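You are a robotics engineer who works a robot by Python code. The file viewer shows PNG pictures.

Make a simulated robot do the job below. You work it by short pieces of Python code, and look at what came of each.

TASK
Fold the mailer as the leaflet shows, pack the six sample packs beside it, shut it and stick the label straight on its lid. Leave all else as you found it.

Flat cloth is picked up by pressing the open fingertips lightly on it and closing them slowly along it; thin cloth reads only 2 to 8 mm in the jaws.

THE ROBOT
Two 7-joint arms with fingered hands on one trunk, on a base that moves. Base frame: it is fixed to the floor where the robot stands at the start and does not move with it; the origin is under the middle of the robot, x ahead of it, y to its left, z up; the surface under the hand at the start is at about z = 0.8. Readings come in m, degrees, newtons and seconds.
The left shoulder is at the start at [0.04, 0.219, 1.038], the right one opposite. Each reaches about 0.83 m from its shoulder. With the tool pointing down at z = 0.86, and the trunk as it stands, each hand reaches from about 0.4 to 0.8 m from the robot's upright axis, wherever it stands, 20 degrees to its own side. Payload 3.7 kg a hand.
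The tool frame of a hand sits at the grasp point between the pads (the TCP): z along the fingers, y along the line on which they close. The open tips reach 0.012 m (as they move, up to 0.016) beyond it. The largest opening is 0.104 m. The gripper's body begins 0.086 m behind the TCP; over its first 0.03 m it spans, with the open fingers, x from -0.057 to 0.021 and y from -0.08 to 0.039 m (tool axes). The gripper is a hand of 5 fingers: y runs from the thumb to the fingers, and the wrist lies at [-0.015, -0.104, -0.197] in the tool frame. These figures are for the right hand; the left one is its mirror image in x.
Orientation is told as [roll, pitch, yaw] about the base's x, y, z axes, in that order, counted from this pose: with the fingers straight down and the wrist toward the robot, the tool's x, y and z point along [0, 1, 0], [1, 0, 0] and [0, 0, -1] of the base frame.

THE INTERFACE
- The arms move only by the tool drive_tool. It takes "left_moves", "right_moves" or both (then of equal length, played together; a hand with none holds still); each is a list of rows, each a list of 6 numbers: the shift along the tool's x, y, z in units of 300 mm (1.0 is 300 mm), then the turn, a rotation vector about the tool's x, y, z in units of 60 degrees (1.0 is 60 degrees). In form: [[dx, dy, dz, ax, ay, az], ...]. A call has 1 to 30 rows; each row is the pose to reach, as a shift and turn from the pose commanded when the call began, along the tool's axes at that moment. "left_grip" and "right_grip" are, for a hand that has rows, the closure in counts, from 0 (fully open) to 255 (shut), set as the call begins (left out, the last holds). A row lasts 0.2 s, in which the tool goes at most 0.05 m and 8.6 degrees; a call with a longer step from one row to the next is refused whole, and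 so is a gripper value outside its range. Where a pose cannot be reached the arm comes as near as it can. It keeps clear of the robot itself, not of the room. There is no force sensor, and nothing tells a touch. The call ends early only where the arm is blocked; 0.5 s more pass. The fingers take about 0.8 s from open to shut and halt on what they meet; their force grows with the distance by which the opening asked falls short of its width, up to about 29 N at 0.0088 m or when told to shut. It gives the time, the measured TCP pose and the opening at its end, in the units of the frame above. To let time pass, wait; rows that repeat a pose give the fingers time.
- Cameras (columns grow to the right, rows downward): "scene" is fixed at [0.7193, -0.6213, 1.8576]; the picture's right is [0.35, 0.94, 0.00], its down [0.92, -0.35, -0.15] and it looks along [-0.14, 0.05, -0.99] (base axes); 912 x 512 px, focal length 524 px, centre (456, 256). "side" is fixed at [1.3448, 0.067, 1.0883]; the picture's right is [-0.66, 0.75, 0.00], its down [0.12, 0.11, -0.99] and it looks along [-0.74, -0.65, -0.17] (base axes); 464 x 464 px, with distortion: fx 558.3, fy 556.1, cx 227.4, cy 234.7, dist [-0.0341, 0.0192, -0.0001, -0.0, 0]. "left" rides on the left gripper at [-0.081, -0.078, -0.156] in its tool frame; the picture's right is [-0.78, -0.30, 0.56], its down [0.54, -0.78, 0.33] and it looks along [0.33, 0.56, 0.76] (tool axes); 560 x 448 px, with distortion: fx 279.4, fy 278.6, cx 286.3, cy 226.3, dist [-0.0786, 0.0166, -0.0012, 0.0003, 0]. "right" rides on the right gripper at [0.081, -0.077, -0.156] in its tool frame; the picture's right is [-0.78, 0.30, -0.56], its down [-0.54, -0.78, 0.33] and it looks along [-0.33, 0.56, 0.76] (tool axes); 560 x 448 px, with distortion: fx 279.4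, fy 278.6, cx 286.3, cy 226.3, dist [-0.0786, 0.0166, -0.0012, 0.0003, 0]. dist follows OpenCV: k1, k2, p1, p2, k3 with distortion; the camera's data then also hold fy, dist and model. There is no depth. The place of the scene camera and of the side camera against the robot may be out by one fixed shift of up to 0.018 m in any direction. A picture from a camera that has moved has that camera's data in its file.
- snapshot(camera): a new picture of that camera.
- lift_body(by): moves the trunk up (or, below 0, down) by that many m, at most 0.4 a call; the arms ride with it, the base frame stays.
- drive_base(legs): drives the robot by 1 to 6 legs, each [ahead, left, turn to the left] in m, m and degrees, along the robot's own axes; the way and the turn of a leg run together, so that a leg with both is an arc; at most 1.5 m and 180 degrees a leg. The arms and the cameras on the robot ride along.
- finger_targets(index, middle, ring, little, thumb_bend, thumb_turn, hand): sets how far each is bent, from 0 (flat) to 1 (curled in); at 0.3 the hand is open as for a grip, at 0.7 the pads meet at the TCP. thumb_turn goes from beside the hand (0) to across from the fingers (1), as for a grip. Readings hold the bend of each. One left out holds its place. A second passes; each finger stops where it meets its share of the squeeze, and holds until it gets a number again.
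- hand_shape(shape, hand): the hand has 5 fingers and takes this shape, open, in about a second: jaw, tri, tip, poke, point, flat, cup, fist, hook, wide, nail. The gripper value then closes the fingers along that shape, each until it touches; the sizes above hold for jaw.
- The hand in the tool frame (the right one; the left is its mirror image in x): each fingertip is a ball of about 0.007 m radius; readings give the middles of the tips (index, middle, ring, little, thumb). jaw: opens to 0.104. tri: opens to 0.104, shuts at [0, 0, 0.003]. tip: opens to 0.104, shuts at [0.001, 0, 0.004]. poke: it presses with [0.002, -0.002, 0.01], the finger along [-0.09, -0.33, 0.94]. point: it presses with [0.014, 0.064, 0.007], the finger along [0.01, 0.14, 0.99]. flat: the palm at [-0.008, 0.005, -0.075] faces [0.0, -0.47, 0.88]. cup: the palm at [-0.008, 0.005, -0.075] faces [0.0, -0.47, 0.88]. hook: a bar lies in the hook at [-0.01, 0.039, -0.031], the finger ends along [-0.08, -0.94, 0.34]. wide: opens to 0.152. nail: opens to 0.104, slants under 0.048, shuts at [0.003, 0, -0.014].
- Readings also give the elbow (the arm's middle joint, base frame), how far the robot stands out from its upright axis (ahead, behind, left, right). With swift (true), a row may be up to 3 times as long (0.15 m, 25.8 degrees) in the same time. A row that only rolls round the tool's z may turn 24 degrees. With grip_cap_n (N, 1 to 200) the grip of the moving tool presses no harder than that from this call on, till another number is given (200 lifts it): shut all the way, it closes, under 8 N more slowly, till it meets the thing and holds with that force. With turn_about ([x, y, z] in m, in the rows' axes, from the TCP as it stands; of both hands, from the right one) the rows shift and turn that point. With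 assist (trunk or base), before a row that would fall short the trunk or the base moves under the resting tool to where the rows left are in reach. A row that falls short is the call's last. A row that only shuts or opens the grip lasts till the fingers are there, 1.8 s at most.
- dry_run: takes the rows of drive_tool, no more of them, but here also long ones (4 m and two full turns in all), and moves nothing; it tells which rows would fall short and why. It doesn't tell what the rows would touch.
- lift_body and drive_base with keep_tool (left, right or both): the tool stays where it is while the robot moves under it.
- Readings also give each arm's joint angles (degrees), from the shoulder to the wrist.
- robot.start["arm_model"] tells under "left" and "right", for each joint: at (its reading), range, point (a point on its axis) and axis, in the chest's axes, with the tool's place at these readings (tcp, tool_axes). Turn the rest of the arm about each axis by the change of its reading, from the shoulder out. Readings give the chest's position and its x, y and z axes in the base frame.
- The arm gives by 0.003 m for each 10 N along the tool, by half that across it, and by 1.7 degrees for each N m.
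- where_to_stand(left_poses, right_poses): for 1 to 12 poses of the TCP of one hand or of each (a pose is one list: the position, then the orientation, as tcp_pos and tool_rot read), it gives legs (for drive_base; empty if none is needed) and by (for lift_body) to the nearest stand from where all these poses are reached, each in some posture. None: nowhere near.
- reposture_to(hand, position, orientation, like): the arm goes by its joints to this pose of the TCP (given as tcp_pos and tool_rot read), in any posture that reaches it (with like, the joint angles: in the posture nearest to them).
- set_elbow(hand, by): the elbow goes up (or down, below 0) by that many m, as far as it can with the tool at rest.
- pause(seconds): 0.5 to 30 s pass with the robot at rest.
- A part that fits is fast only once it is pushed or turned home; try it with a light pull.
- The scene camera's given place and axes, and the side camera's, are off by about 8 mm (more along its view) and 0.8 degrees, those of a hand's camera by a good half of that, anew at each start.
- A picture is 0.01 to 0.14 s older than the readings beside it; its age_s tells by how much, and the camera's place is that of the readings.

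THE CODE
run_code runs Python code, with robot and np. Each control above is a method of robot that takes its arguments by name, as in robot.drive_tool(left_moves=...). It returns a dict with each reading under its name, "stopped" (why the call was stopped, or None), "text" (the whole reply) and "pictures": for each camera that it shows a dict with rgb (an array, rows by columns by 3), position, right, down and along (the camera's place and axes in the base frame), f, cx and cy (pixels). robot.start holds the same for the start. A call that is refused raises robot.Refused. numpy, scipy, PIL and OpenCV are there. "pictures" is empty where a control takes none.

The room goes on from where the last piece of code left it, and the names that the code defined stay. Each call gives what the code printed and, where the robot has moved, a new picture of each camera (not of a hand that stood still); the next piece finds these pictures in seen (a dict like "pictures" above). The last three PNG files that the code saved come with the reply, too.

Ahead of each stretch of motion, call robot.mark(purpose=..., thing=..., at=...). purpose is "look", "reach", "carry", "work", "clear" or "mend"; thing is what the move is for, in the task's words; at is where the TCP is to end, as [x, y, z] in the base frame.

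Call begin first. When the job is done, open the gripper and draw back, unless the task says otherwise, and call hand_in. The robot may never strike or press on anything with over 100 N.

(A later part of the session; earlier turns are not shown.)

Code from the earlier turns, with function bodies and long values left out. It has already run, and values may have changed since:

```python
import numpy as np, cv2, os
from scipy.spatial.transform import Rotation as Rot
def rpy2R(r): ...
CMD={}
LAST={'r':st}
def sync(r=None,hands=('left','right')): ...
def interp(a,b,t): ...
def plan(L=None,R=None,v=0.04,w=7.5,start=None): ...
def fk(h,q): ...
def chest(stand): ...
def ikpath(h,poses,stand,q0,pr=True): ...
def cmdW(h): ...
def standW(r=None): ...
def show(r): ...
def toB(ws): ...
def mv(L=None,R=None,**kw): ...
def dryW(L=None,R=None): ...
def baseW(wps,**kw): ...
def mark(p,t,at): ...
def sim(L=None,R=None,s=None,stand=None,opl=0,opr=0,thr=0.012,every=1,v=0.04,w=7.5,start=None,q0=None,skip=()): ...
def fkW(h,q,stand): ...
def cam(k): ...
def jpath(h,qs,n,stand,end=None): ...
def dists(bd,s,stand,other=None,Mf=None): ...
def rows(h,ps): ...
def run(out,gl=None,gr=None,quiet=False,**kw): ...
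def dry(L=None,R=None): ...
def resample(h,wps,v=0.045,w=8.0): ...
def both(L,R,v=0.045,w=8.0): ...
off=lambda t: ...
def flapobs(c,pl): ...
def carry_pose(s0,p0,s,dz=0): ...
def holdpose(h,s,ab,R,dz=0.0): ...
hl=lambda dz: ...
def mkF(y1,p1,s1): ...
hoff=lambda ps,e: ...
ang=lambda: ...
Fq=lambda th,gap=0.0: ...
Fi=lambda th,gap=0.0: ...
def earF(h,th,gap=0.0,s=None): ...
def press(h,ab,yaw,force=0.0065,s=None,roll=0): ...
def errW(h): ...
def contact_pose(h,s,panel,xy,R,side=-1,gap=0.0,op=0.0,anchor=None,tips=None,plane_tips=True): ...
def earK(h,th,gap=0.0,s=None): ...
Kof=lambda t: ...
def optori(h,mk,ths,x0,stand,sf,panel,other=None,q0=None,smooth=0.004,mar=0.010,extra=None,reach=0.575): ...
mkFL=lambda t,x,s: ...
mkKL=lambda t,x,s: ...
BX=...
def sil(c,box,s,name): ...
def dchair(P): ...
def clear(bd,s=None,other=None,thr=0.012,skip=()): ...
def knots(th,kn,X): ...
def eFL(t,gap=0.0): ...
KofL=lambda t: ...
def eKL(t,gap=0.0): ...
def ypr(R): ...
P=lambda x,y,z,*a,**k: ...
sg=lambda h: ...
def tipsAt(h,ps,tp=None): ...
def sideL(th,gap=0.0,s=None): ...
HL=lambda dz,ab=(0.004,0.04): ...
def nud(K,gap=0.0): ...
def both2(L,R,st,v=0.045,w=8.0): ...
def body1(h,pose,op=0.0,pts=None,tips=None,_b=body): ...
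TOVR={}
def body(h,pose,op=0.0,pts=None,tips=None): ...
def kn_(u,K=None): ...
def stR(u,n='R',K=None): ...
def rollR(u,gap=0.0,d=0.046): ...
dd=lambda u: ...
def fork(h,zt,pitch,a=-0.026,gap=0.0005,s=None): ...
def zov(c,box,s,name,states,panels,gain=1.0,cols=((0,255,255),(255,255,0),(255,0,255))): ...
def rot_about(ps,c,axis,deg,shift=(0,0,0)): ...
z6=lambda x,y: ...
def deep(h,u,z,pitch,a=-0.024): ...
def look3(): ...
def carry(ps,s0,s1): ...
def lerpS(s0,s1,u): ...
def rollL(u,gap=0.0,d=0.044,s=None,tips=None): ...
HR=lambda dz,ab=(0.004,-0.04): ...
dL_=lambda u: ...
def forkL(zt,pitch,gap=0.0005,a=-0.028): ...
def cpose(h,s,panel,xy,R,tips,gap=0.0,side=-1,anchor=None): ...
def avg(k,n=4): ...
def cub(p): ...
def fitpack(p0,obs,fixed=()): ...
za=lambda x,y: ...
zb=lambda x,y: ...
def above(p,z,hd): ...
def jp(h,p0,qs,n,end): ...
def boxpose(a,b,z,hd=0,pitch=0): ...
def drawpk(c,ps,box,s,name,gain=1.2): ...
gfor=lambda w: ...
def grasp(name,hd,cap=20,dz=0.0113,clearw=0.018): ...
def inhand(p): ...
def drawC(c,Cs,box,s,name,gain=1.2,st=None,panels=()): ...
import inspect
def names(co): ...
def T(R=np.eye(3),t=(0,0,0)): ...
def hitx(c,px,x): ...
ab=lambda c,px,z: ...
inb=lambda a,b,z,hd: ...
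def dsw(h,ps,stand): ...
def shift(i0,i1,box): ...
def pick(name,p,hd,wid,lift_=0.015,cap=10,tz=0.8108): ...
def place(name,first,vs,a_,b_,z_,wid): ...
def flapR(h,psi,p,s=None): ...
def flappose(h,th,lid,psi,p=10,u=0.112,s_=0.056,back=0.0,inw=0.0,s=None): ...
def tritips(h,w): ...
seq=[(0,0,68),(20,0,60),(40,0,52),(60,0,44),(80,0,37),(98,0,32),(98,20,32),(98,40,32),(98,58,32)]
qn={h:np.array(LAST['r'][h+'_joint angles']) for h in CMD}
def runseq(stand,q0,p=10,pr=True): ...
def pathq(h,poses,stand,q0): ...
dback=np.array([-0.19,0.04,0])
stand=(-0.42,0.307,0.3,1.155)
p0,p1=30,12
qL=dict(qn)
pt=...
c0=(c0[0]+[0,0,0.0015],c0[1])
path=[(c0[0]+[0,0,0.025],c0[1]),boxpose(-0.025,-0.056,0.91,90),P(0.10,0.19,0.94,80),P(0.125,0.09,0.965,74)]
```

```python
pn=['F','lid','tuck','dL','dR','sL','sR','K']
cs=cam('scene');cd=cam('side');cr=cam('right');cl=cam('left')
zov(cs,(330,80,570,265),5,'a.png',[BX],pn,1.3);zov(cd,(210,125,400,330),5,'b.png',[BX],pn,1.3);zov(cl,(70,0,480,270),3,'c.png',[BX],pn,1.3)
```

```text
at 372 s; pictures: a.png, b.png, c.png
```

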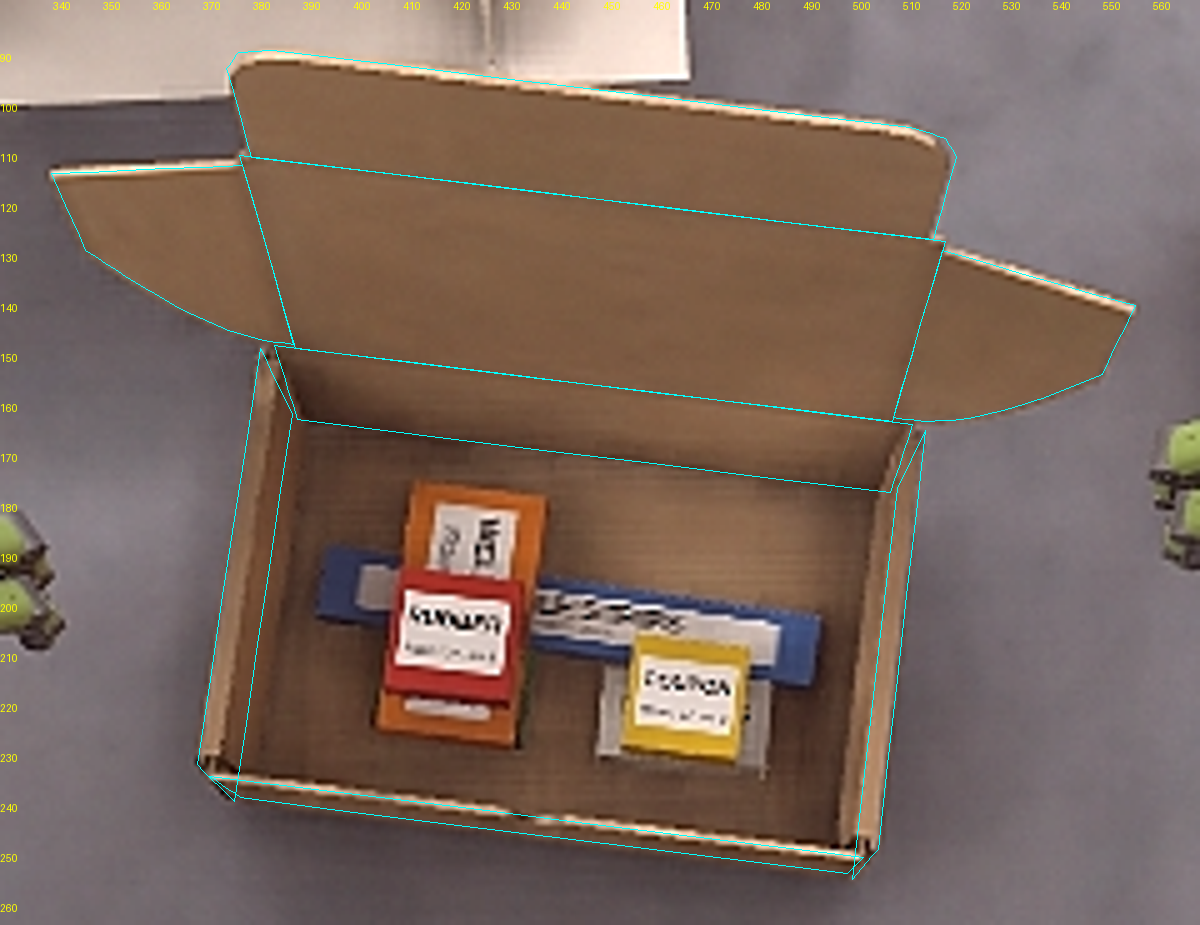

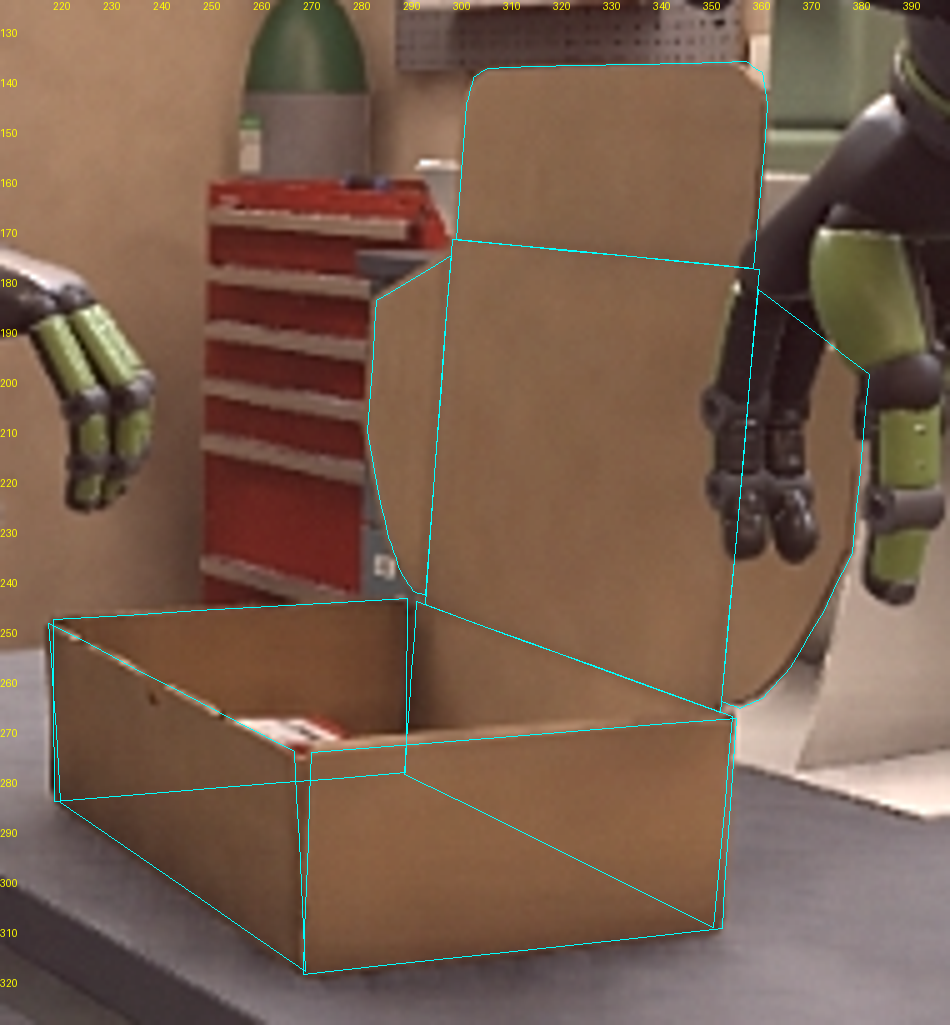

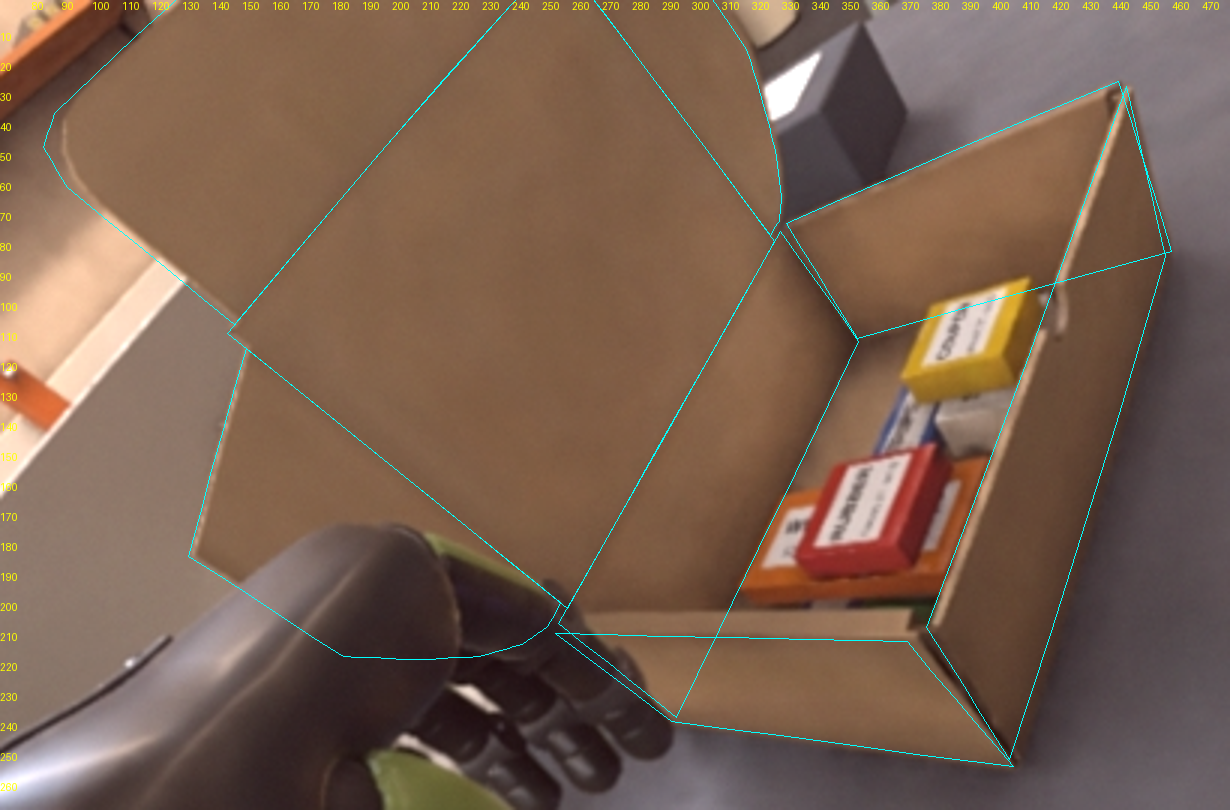

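```python
stand=standW();qn={h:np.array(LAST['r'][h+'_joint angles']) for h in CMD}
def jsim(h,qa,qb,n=10):
    for t in np.linspace(0,1,n+1):
        q_=qa+(qb-qa)*t;ps=fkW(h,q_,stand);c_,Rc_=chest(stand);pt=fk(h,q_)[2]@Rc_.T+c_
        print(round(t,2),ps[0].round(3),q_.round().astype(int),clear(body(h,ps,0.04,pt),BX,None,0.04))
for tgtL,q0l in ((flappose('left',0,0,66,30,back=0.07),[55,40,-45,80,60,-35,80.]),(flappose('left',0,0,66,30,back=0.07),[30,30,-20,80,30,-45,70.]),((np.array([0.16,0.60,1.04]),flapR('left',55,30)),[40,45,-30,90,20,-40,110.])):
    (qb,er,pt),=ikpath('left',[tgtL],stand,np.array(q0l));jsim('left',qn['left'],qb)
```

```text
[0.232 0.574 1.031] err 0.000 [ 58  51 -46  80  87 -40  50] elb [-0.19  0.79  1.05] wr [0.08 0.72 1.12]
0.0 [0.104 0.571 0.921] [ 38  49 -25  95 -93  66 145]  CHAIR/fore:57
0.1 [0.116 0.527 0.977] [ 40  49 -27  93 -75  56 136]  CHAIR/fore:58
0.2 [0.133 0.507 1.04 ] [ 42  49 -29  92 -57  45 126]  CHAIR/fore:59
0.3 [0.157 0.51  1.098] [ 44  49 -31  91 -39  34 117] 
0.4 [0.186 0.532 1.14 ] [ 46  50 -33  89 -21  24 107] 
0.5 [0.219 0.564 1.16 ] [ 48  50 -35  88  -3  13  98] 
0.6 [0.249 0.594 1.154] [ 50  50 -37  86  15   2  88] 
0.7 [0.27  0.614 1.127] [ 52  50 -39  85  33  -8  78] 
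0.8 [0.276 0.617 1.09 ] [ 54  50 -41  83  51 -19  69] 
0.9 [0.263 0.602 1.054] [ 56  50 -44  82  69 -30  59] 
1.0 [0.232 0.574 1.031] [ 58  51 -46  80  87 -40  50] 
[0.232 0.574 1.031] err 0.000 [ 48  39 -20  80  72 -55  46] elb [-0.18  0.75  1.  ] wr [0.08 0.72 1.12]
0.0 [0.104 0.571 0.921] [ 38  49 -25  95 -93  66 145]  CHAIR/fore:57
0.1 [0.126 0.529 0.986] [ 39  48 -24  93 -76  54 135]  CHAIR/fore:55
0.2 [0.151 0.516 1.057] [ 40  47 -24  92 -60  42 125]  CHAIR/fore:54
0.3 [0.178 0.531 1.121] [ 41  46 -23  91 -43  30 115]  CHAIR/fore:54
0.4 [0.208 0.566 1.165] [ 42  45 -23  89 -27  18 106]  CHAIR/fore:54
0.5 [0.239 0.609 1.18 ] [ 43  44 -22  88 -10   6  96]  CHAIR/fore:54
0.6 [0.266 0.644 1.166] [ 44  43 -22  86   6  -7  86]  CHAIR/fore:54
0.7 [0.283 0.66  1.131] [ 45  42 -21  85  23 -19  76]  CHAIR/fore:54
0.8 [0.286 0.651 1.087] [ 46  41 -21  83  39 -31  66]  CHAIR/fore:53
0.9 [0.269 0.619 1.051] [ 47  40 -20  82  56 -43  56]  CHAIR/fore:53
1.0 [0.232 0.574 1.031] [ 48  39 -20  80  72 -55  46]  CHAIR/fore:53
[0.16 0.6  1.04] err 0.000 [ 47  67 -41 106  63 -37  86] elb [-0.27  0.84  1.07] wr [-0.01  0.71  1.13]
0.0 [0.104 0.571 0.921] [ 38  49 -25  95 -93  66 145]  CHAIR/fore:57
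0.1 [0.107 0.532 0.973] [ 39  51 -27  96 -77  56 139] 
0.2 [0.11  0.51  1.029] [ 40  52 -28  97 -62  46 133] 
0.3 [0.118 0.506 1.083] [ 41  54 -30  98 -46  35 127] 
0.4 [0.131 0.516 1.127] [ 42  56 -31  99 -31  25 121] 
0.5 [0.149 0.537 1.155] [ 42  58 -33 100 -15  15 115] 
0.6 [0.169 0.562 1.163] [ 43  60 -35 102   1   4 110] 
0.7 [0.185 0.585 1.151] [ 44  61 -36 103  16  -6 104] 
0.8 [0.192 0.601 1.122] [ 45  63 -38 104  32 -16  98] 
0.9 [0.185 0.606 1.082] [ 46  65 -39 105  47 -27  92] 
1.0 [0.16 0.6  1.04] [ 47  67 -41 106  63 -37  86]
at 372 s; pictures: none, as the robot has not moved
```

```python
tgtL=flappose('left',0,0,66,30,back=0.075)
(qb,er,pt),=ikpath('left',[tgtL],stand,np.array([55,46,-40,80,80,-43,50.]))
pB,RB=toB([tgtL])[0]
def R2rpy(R):
    r0=rpy2R([0,0,0]);e_=Rot.from_matrix(R@r0.T).as_euler('xyz',degrees=True);assert np.allclose(rpy2R(e_),R,atol=1e-6);return e_
mark('reach','left dust flap',flappose('left',0,0,68,30)[0])
r=robot.reposture_to(hand='left',position=[float(x_) for x_ in pB],orientation=[float(x_) for x_ in R2rpy(RB)],like=[float(x_) for x_ in qb])
sync(r,('left',));show(r)
show(robot.hand_shape(shape='tri',hand='left'))
```

```text
[0.231 0.578 1.034] err 0.000 [ 55  48 -38  80  83 -44  49] elb [-0.19  0.79  1.04] wr [0.08 0.72 1.12]
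t 377.0 stopped None stand [-0.421  0.338 -0.1    1.153]
  l [0.2306 0.5793 1.0343] err mm [0. 0. 0.] deg 0.0 w 0.0392 q [ 61  53 -51  81  90 -37  50] elb [-0.2   0.8   1.07] bend [0.55, 0.55, 0.55, 0.55, 0.55, 1.0]
  r [0.1251 0.0918 0.966 ] err mm [ 0.  -0.3  0.1] deg 0.0 w 0.0596 q [ 95  51 -96  75 124 -66 -57] elb [-0.17 -0.11  1.17] bend [0.47, 0.47, 0.95, 0.96, 0.47, 1.0]
t 377.9 stopped None stand [-0.421  0.338 -0.1    1.153]
  l [0.2308 0.5792 1.0345] err mm [ 0.2 -0.2  0.2] deg 0.0 w 0.0966 q [ 61  53 -51  81  90 -38  50] elb [-0.2   0.8   1.07] bend [0.31, 0.31, 0.92, 0.93, 0.34, 1.0]
  r [0.1252 0.0918 0.9659] err mm [ 0.1 -0.4  0. ] deg 0.0 w 0.0596 q [ 95  51 -96  75 124 -66 -57] elb [-0.17 -0.11  1.17] bend [0.47, 0.47, 0.95, 0.96, 0.47, 1.0]
at 378 s; pictures: scene, left, side
```

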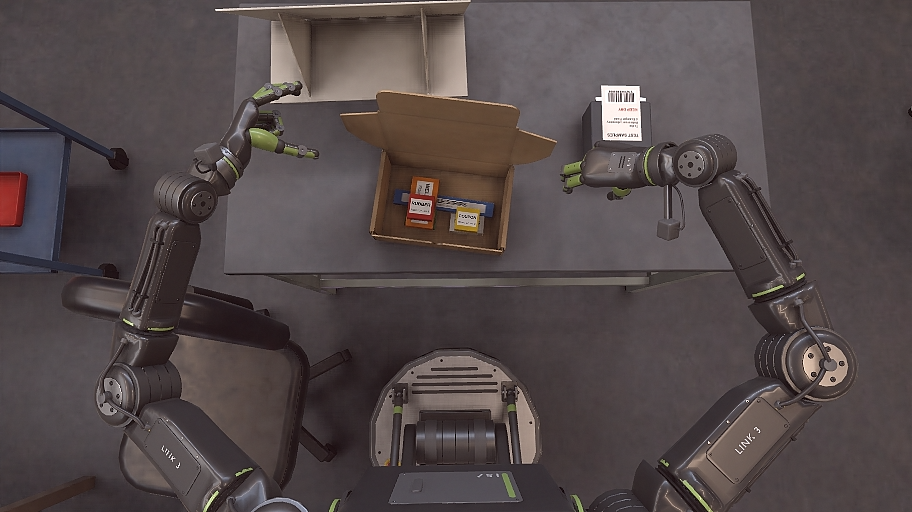

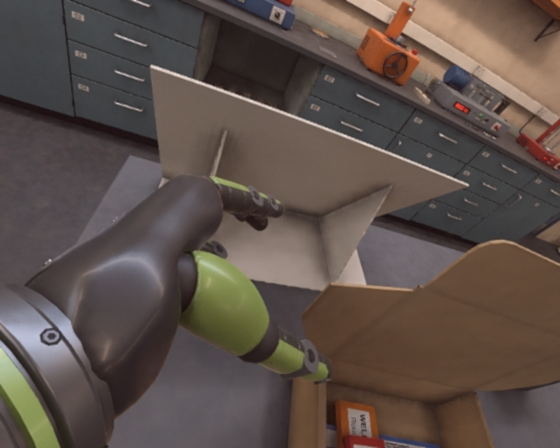

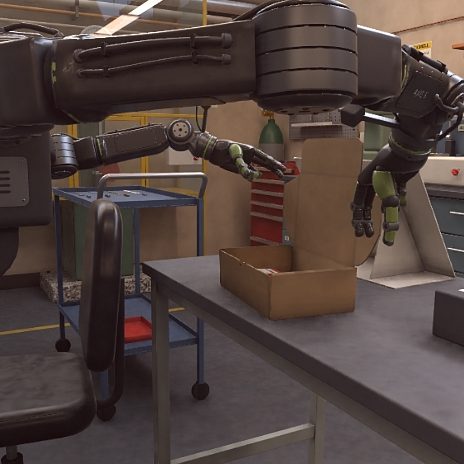

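```python
p0,p1=30,12
pre={h:flappose(h,0,0,68,p0,back=0.045) for h in CMD};grp={h:flappose(h,0,0,68,p0) for h in CMD}
midR=interp(cmdW('right'),pre['right'],0.5);midR=(np.array([0.135,0.085,1.0]),midR[1])
Ls=[None,pre['left'],grp['left']];Rs=[midR,pre['right'],grp['right']]
TOVR['left']=tritips('left',0.04);TOVR['right']=tritips('right',0.04)
q=sim(Ls,Rs,s=BX,every=2,thr=0.015)
full={h:[flappose(h,th,lid,psi,p0+(p1-p0)*lid/58) for th,lid,psi in seq[1:]] for h in CMD}
print(dryW([cmdW('left')]+Ls[1:]+full['left'],Rs+full['right']))
```

```text
0 l [0.231 0.579 1.034] [ 61  53 -51  81  90 -38  50]  | r [0.126 0.091 0.97 ] [ 93  52 -93  75 125 -64 -53] 
2 l [0.231 0.579 1.034] [ 61  53 -51  81  90 -38  50]  | r [0.129 0.089 0.979] [ 88  56 -87  77 125 -60 -43] 
4 l [0.231 0.579 1.034] [ 61  53 -50  81  90 -38  50]  | r [0.131 0.088 0.987] [ 83  60 -82  80 125 -54 -31] 
6 l [0.231 0.579 1.034] [ 61  53 -50  81  90 -38  50]  | r [0.134 0.086 0.996] [ 79  64 -79  85 124 -46 -18] 
8 l [0.232 0.576 1.032] [ 61  52 -50  80  90 -38  49]  | r [0.141 0.091 1.002] [ 77  66 -79  90 120 -36  -2] 
10 l [0.234 0.57  1.029] [ 61  51 -50  80  89 -38  49]  | r [0.152 0.103 1.007] [ 80  67 -85  95 109 -25  22] 
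12 l [0.236 0.563 1.025] [ 60  50 -50  79  89 -38  48]  | r [0.163 0.116 1.012] [ 86  67 -93 101  78 -18  67] 
14 l [0.239 0.557 1.021] [ 60  49 -50  78  89 -38  48]  | r [0.175 0.128 1.017] [ 77  65 -83 105  46 -26 108] 
16 l [0.244 0.535 1.008] [ 60  46 -52  78  86 -36  50] dL/tip:15 | r [0.19  0.151 1.008] [ 70  59 -75 105  35 -34 121] dR/tip:15
17 l [0.249 0.516 0.996] [ 60  44 -53  77  83 -34  52]  | r [0.2   0.168 0.996] [ 67  55 -74 103  32 -35 122] 
DRY: every row is in reach
True
at 380 s; pictures: scene, side
```

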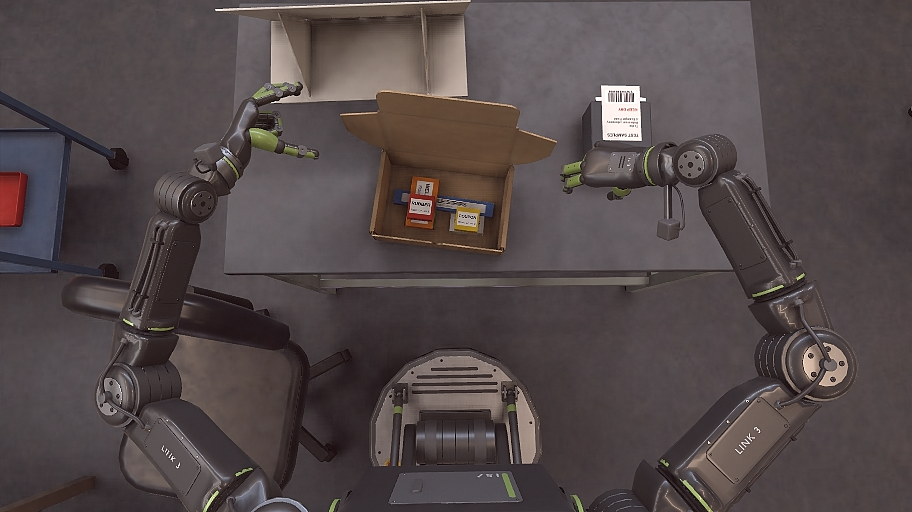

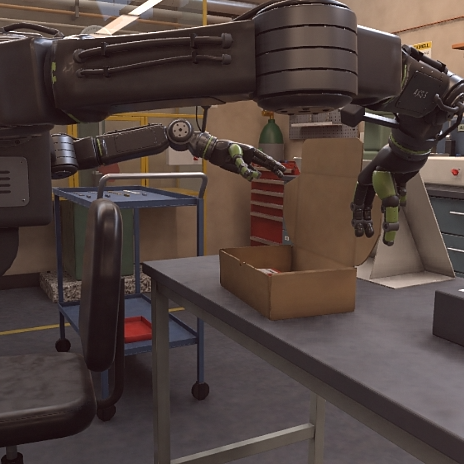

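```python
mark('reach','dust flaps of the lid',grp['right'][0])
pre2={h:flappose(h,0,0,68,p0,back=0.03) for h in CMD}
mv([None,pre['left'],pre2['left']],[midR,pre['right'],pre2['right']],v=[0.04,0.04,0.015],gl=gfor(0.042),gr=gfor(0.042))
zov(cam('scene'),(250,60,640,265),3,'a.png',[BX],['dL','dR'],1.3)
zov(cam('left'),(200,170,420,400),4,'b.png',[BX],['dL','lid'],1.3);zov(cam('right'),(140,170,360,400),4,'c.png',[BX],['dR','lid'],1.3)
```

```text
t 386.8 stopped None stand [-0.42   0.338 -0.1    1.15 ]
  l [0.2432 0.54   1.0113] err mm [ 0.4 -0.9 -0.2] deg 0.5 w 0.0415 q [ 61  47 -52  77  89 -36  48] elb [-0.18  0.78  1.06] bend [0.54, 0.54, 0.95, 0.96, 0.55, 1.0]
  r [0.1864 0.1461 1.0109] err mm [-0.3  1.  -0.6] deg 0.2 w 0.0433 q [ 34  38 -20 106  39 -56  83] elb [-0.23 -0.07  0.95] bend [0.54, 0.54, 0.95, 0.96, 0.52, 1.0]
at 387 s; pictures: scene, right, left, side, a.png, b.png, c.png
```

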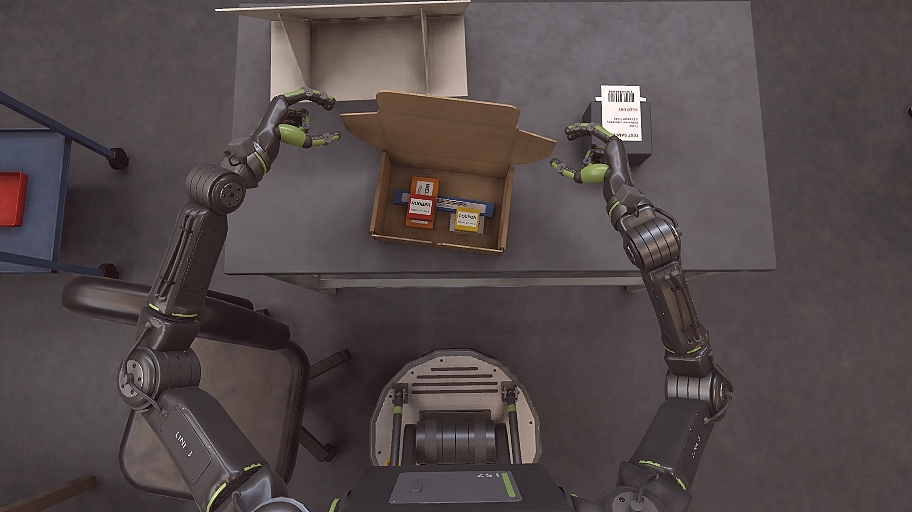

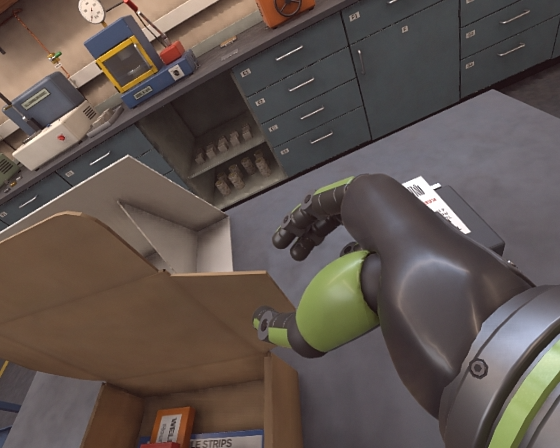

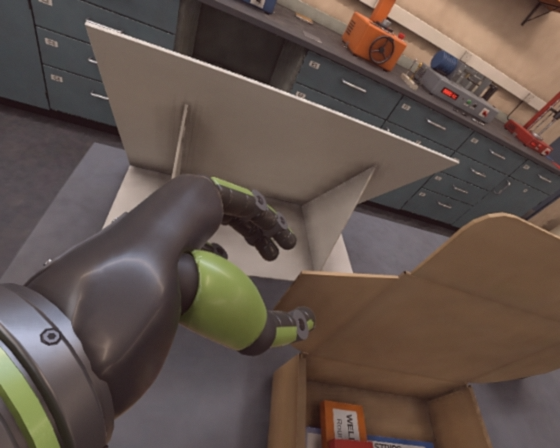

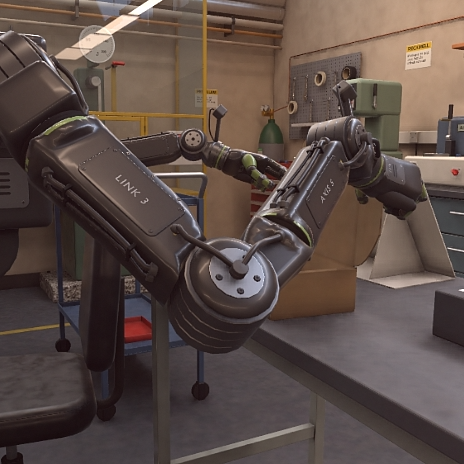

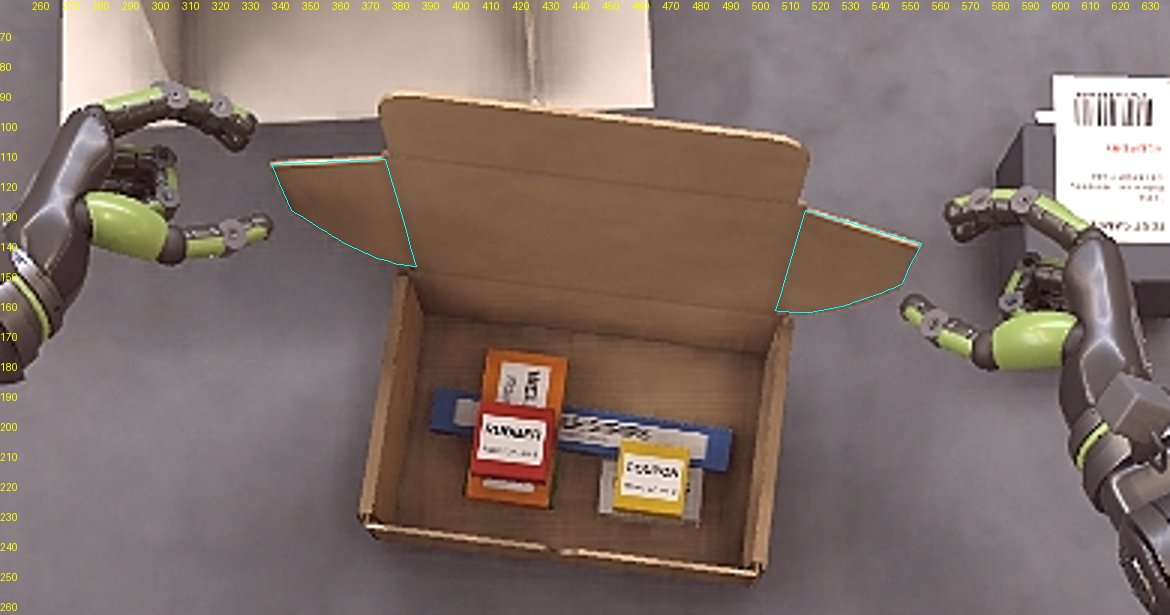

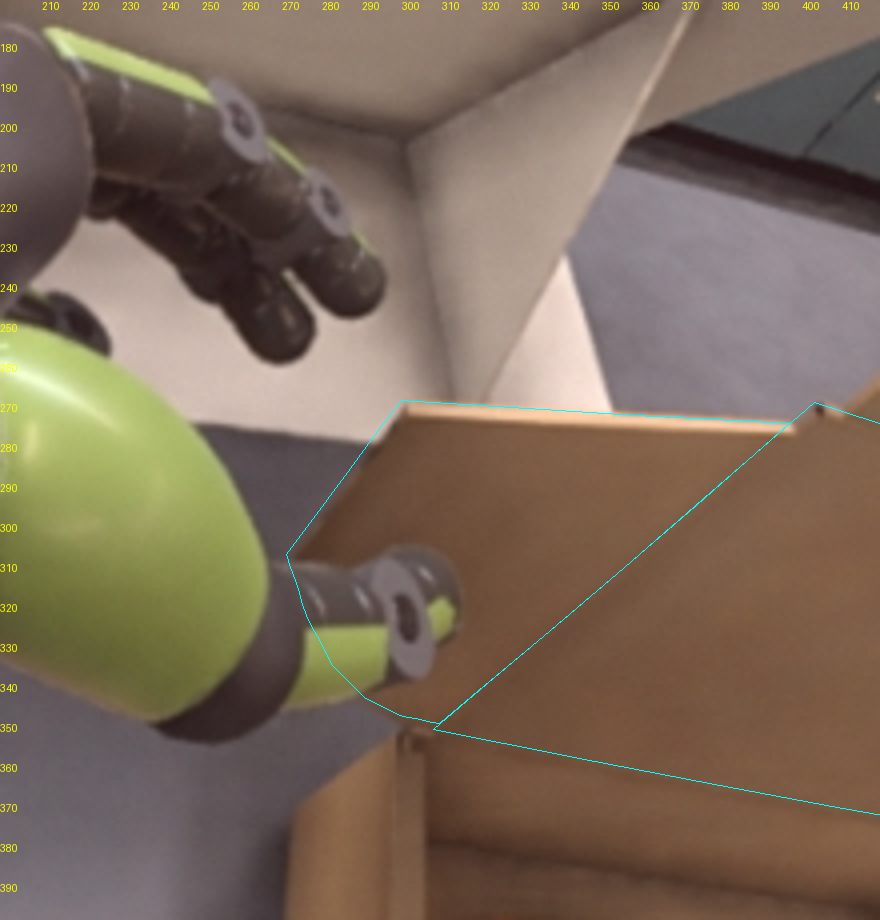

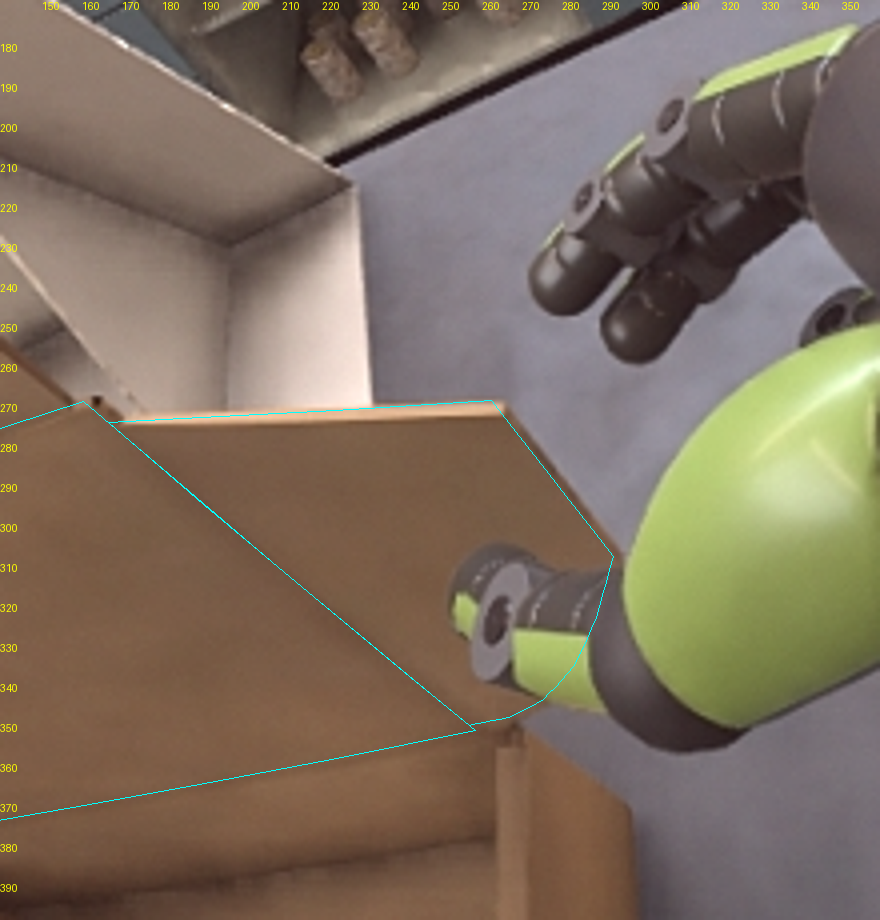

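```python
BX['Y']-=0.0011;BX['X']-=0.0003
S_=0.0545;U_=0.112
eL,eR=errW('left'),errW('right')
fp=lambda h,th,lid,psi,p,**kw:flappose(h,th,lid,psi,p,u=U_,s_=S_,**kw)
gL,gR=hoff(fp('left',0,0,70,p0),eL),hoff(fp('right',0,0,70,p0),eR)
mv([gL],[gR],v=0.012,quiet=True)
mv([gL],[gR],gl=255,gr=255,grip_cap_n=15)
print(LAST['r']['left_fingertips'],LAST['r']['right_fingertips'])
zov(cam('scene'),(250,60,640,265),3,'a.png',[BX],['dL','dR','tuck'],1.3)
zov(cam('left'),(200,170,420,400),4,'b.png',[BX],['dL','lid'],1.3);zov(cam('right'),(140,170,360,400),4,'c.png',[BX],['dR','lid'],1.3)
q={h:np.array(LAST['r'][h+'_joint angles']) for h in CMD}
for th,lid,psi,p in [(0,0,70,30),(50,0,48,30),(100,0,29,30),(100,30,29,25),(100,58,29,20)]:
    s=dict(BX,dL=th,dR=th,lid=lid);bd={};o=[]
    for h in('left','right'):
        ps=fp(h,th,lid,psi,p)
        for _ in range(2): (q[h],er,pt),=ikpath(h,[ps],standW(),q[h],False)
        bd[h]=body(h,ps,0,pt,tritips(h,0.002));o.append((h,ps,er,pt))
    print(th,lid,' | '.join('%s%s elb%s %s'%(q[h].round().astype(int),' ERR%.3f'%er if er>0.002 else '',pt[3].round(2),clear(bd[h],s,bd['left' if h=='right' else 'right'],0.02,skip=('eFL','eFR','rL','rR','iL','iR'))) for h,ps,er,pt in o))
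```

```text
t 390.2 stopped None stand [-0.42   0.337 -0.1    1.15 ]
  l [0.2483 0.5103 0.9967] err mm [ 0.  -3.7  0. ] deg 0.6 w 0.0005 q [ 61  44 -53  75  88 -36  46] elb [-0.17  0.76  1.05] bend [0.7, 0.7, 0.98, 1.0, 0.7, 1.0]
  r [0.1999 0.1678 0.9963] err mm [-0.2  0.8 -0.8] deg 0.4 w 0.0012 q [ 36  35 -22 102  39 -54  80] elb [-0.21 -0.06  0.95] bend [0.7, 0.7, 0.95, 0.96, 0.68, 1.0]
[[-0.0079, 0.0063, 0.0033], [0.0078, 0.0088, 0.004], [0.0247, -0.0075, -0.06], [0.0353, -0.0081, -0.066], [0.0, -0.0065, 0.003]] [[0.0096, 0.005, 0.0034], [-0.0092, 0.0071, 0.0048], [-0.0246, -0.0072, -0.0563], [-0.0362, -0.0076, -0.062], [-0.0001, -0.0103, 0.0025]]
0 0 [ 61  44 -53  76  88 -35  47] elb[-0.16  0.77  1.04] dL/tip:0 dL/fing:5 | [ 36  35 -22 102  39 -54  80] elb[-0.21 -0.06  0.95] dR/tip:0 dR/fing:5
50 0 [ 50  47 -49 105  29 -49 111] elb[-0.2   0.78  1.01] dL/tip:0 dL/thumb:10 | [ 30  22 -25 119   0 -77 104] elb[-0.22  0.01  0.9 ] dR/tip:0 dR/thumb:10
100 0 [ 45  29 -46 112   1 -80 125] elb[-0.17  0.7   0.96] dL/tip:-4 dL/thumb:5 CHAIR/fore:57 | [ 31   2 -34 113 -32 -93 112] elb[-0.2   0.12  0.89] dR/tip:-4 dR/thumb:5
100 30 [ 29  31 -42 122 -11 -74 129] elb[-0.23  0.71  0.91] dL/tip:-4 dL/thumb:0 | [ 17   4 -37 120 -42 -86 118] elb[-0.27  0.11  0.85] dR/tip:-4 dR/thumb:0
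100 58 [ 12  28 -36 120 -25 -60 133] elb[-0.3   0.7   0.87] F/tip:19 dL/tip:-4 dL/thumb:2 sL/tip:8 sL/fing:11 | [  5   5 -39 117 -52 -73 131] elb[-0.34  0.1   0.84] F/tip:19 dR/tip:-4 dR/thumb:2 sR/tip:8 sR/fing:11
at 390 s; pictures: scene, right, left, side, a.png, b.png, c.png
```

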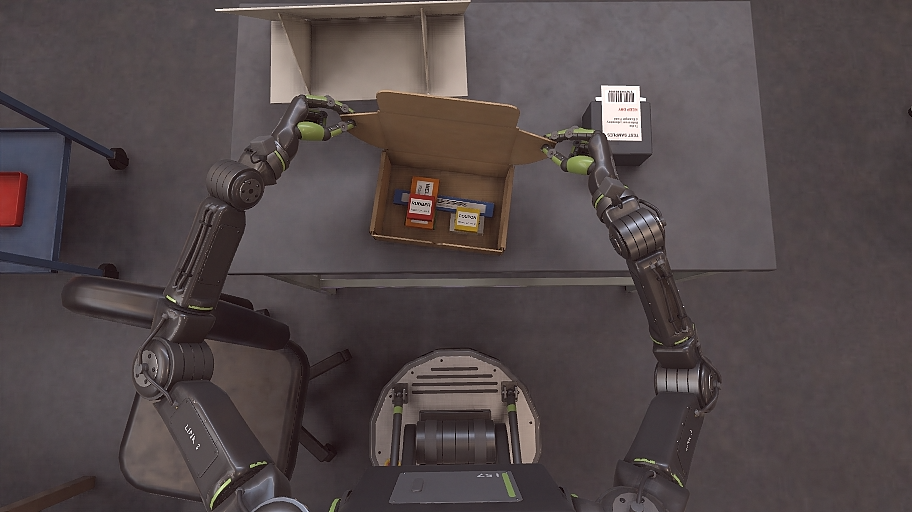

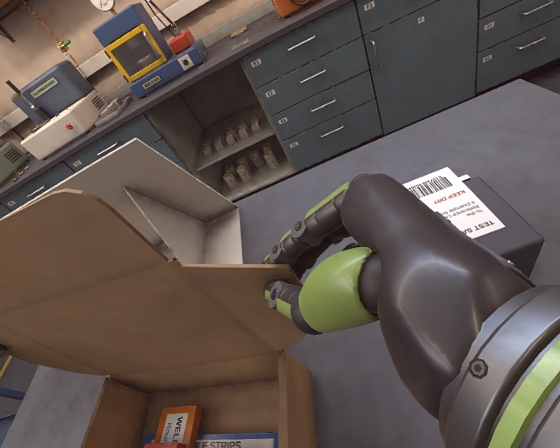

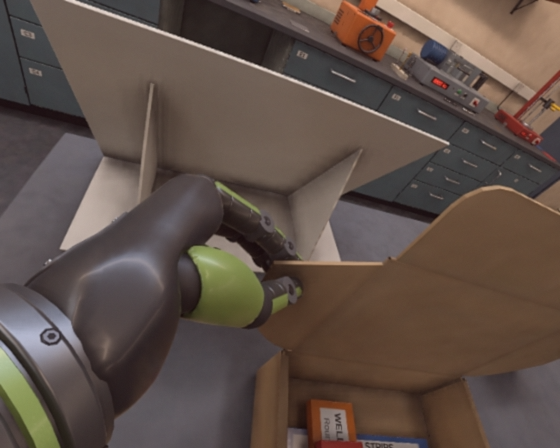

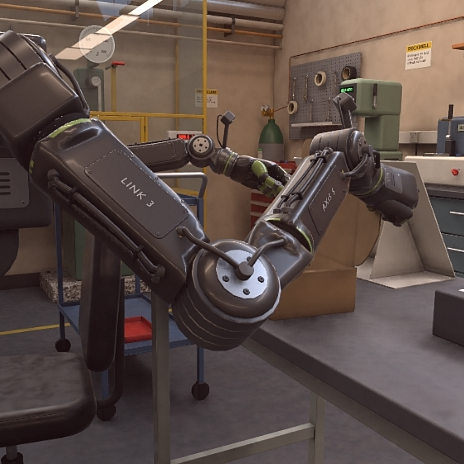

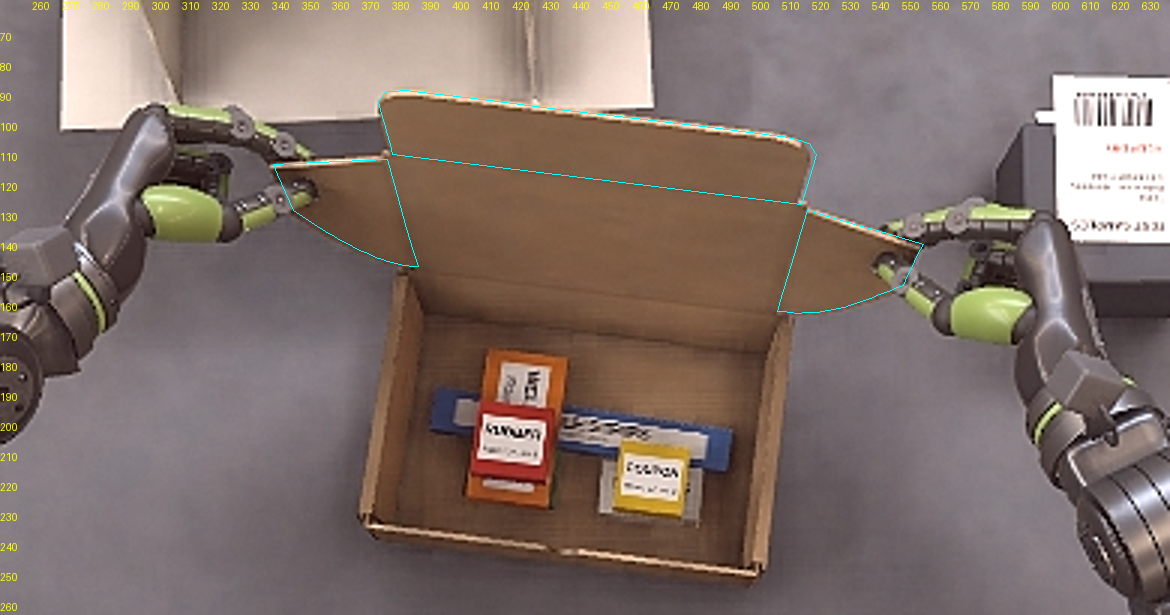

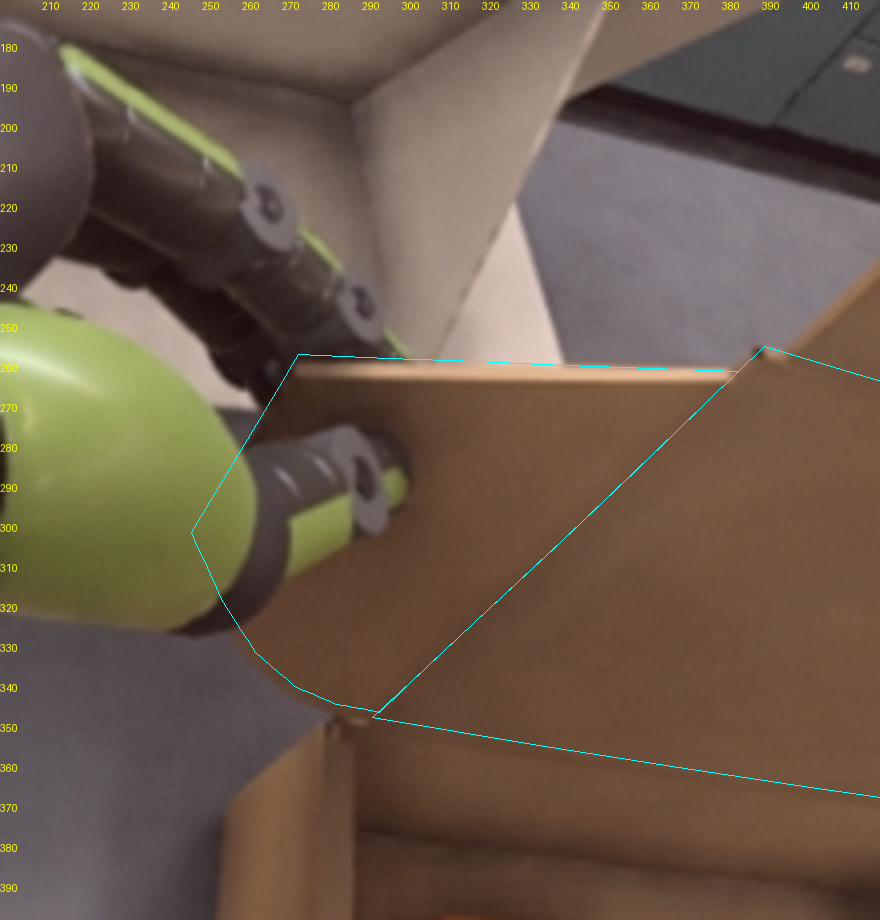

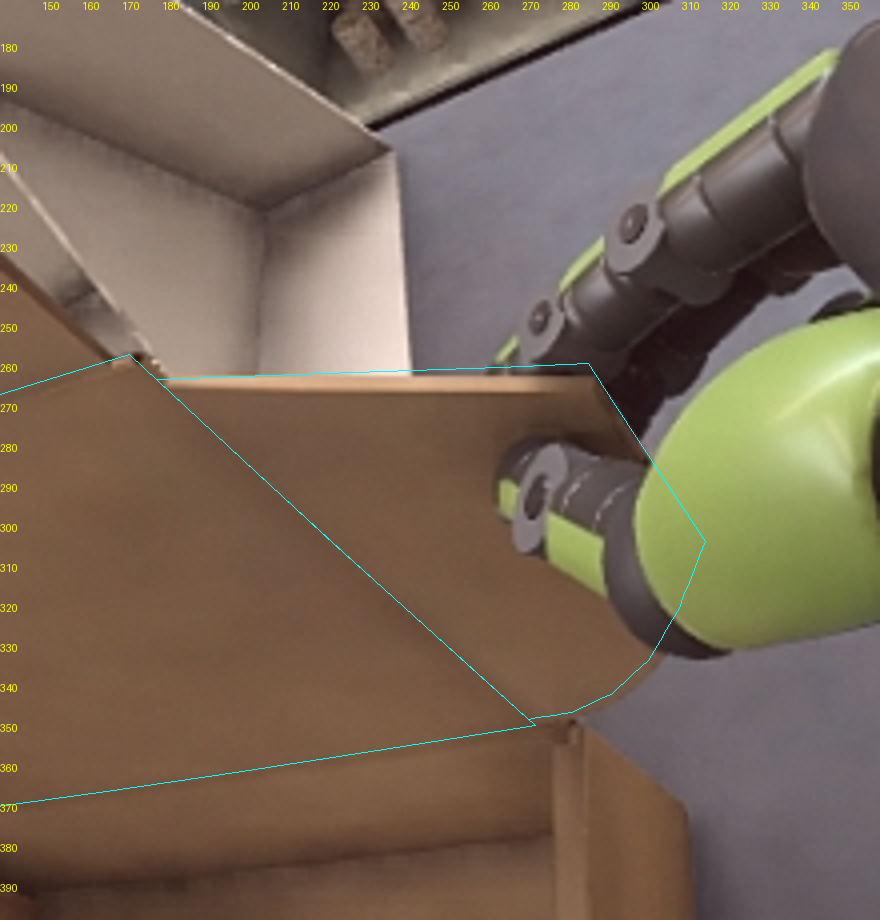

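```python
SS=dict(left=0.0525,right=0.0545);EE=dict(left=np.array([0.0,-0.002,0]),right=np.array([-0.0002,0.0008,-0.0008]))
fp=lambda h,th,lid,psi,p,**kw:hoff(flappose(h,th,lid,psi,p,u=U_,s_=SS[h],**kw),EE[h])
psi_=lambda th:np.interp(th,[0,50,100],[70,48,29])
ths=[6,13,21,29,37,45,52]
pth={h:[fp(h,th,0,psi_(th),30,inw=min(0.002,th*0.0002)) for th in ths] for h in CMD}
mark('work','dust flaps of the lid',fp('right',100,0,29,30)[0])
mv(pth['left'],pth['right'],v=0.012)
print(LAST['r']['left_fingertips'],LAST['r']['right_fingertips'])
s=dict(BX,dL=52,dR=52)
zov(cam('scene'),(280,60,620,265),3.5,'a.png',[s],['dL','dR','tuck','F','sL','sR'],1.3)
zov(cam('left'),(200,170,480,420),3.5,'b.png',[s],['dL','lid'],1.3);zov(cam('right'),(80,170,360,420),3.5,'c.png',[s],['dR','lid'],1.3)
```

```text
t 392.2 stopped None stand [-0.42   0.337 -0.1    1.15 ]
  l [0.2035 0.4994 0.998 ] err mm [ 0.2  2.8 -0.6] deg 0.5 w 0.0002 q [ 52  47 -51 105  28 -50 113] elb [-0.2   0.78  1.02] bend [0.7, 0.71, 1.0, 1.0, 0.71, 1.0]
  r [0.1591 0.1941 0.9974] err mm [-0.7 -2.5 -2.1] deg 0.6 w 0.0 q [ 30  22 -26 119  -1 -79 106] elb [-0.22  0.01  0.9 ] bend [0.7, 0.71, 1.0, 1.0, 0.68, 1.0]
[[-0.0077, 0.0074, 0.004], [0.0075, 0.0063, 0.003], [0.0251, -0.0038, -0.065], [0.0373, -0.0047, -0.0705], [-0.0012, -0.0062, 0.0028]] [[0.0079, 0.0044, 0.0036], [-0.0083, 0.0044, 0.0032], [-0.0252, -0.0039, -0.065], [-0.0372, -0.0062, -0.0696], [0.0003, -0.0081, 0.0028]]
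at 392 s; pictures: scene, right, left, side, a.png, b.png, c.png
```

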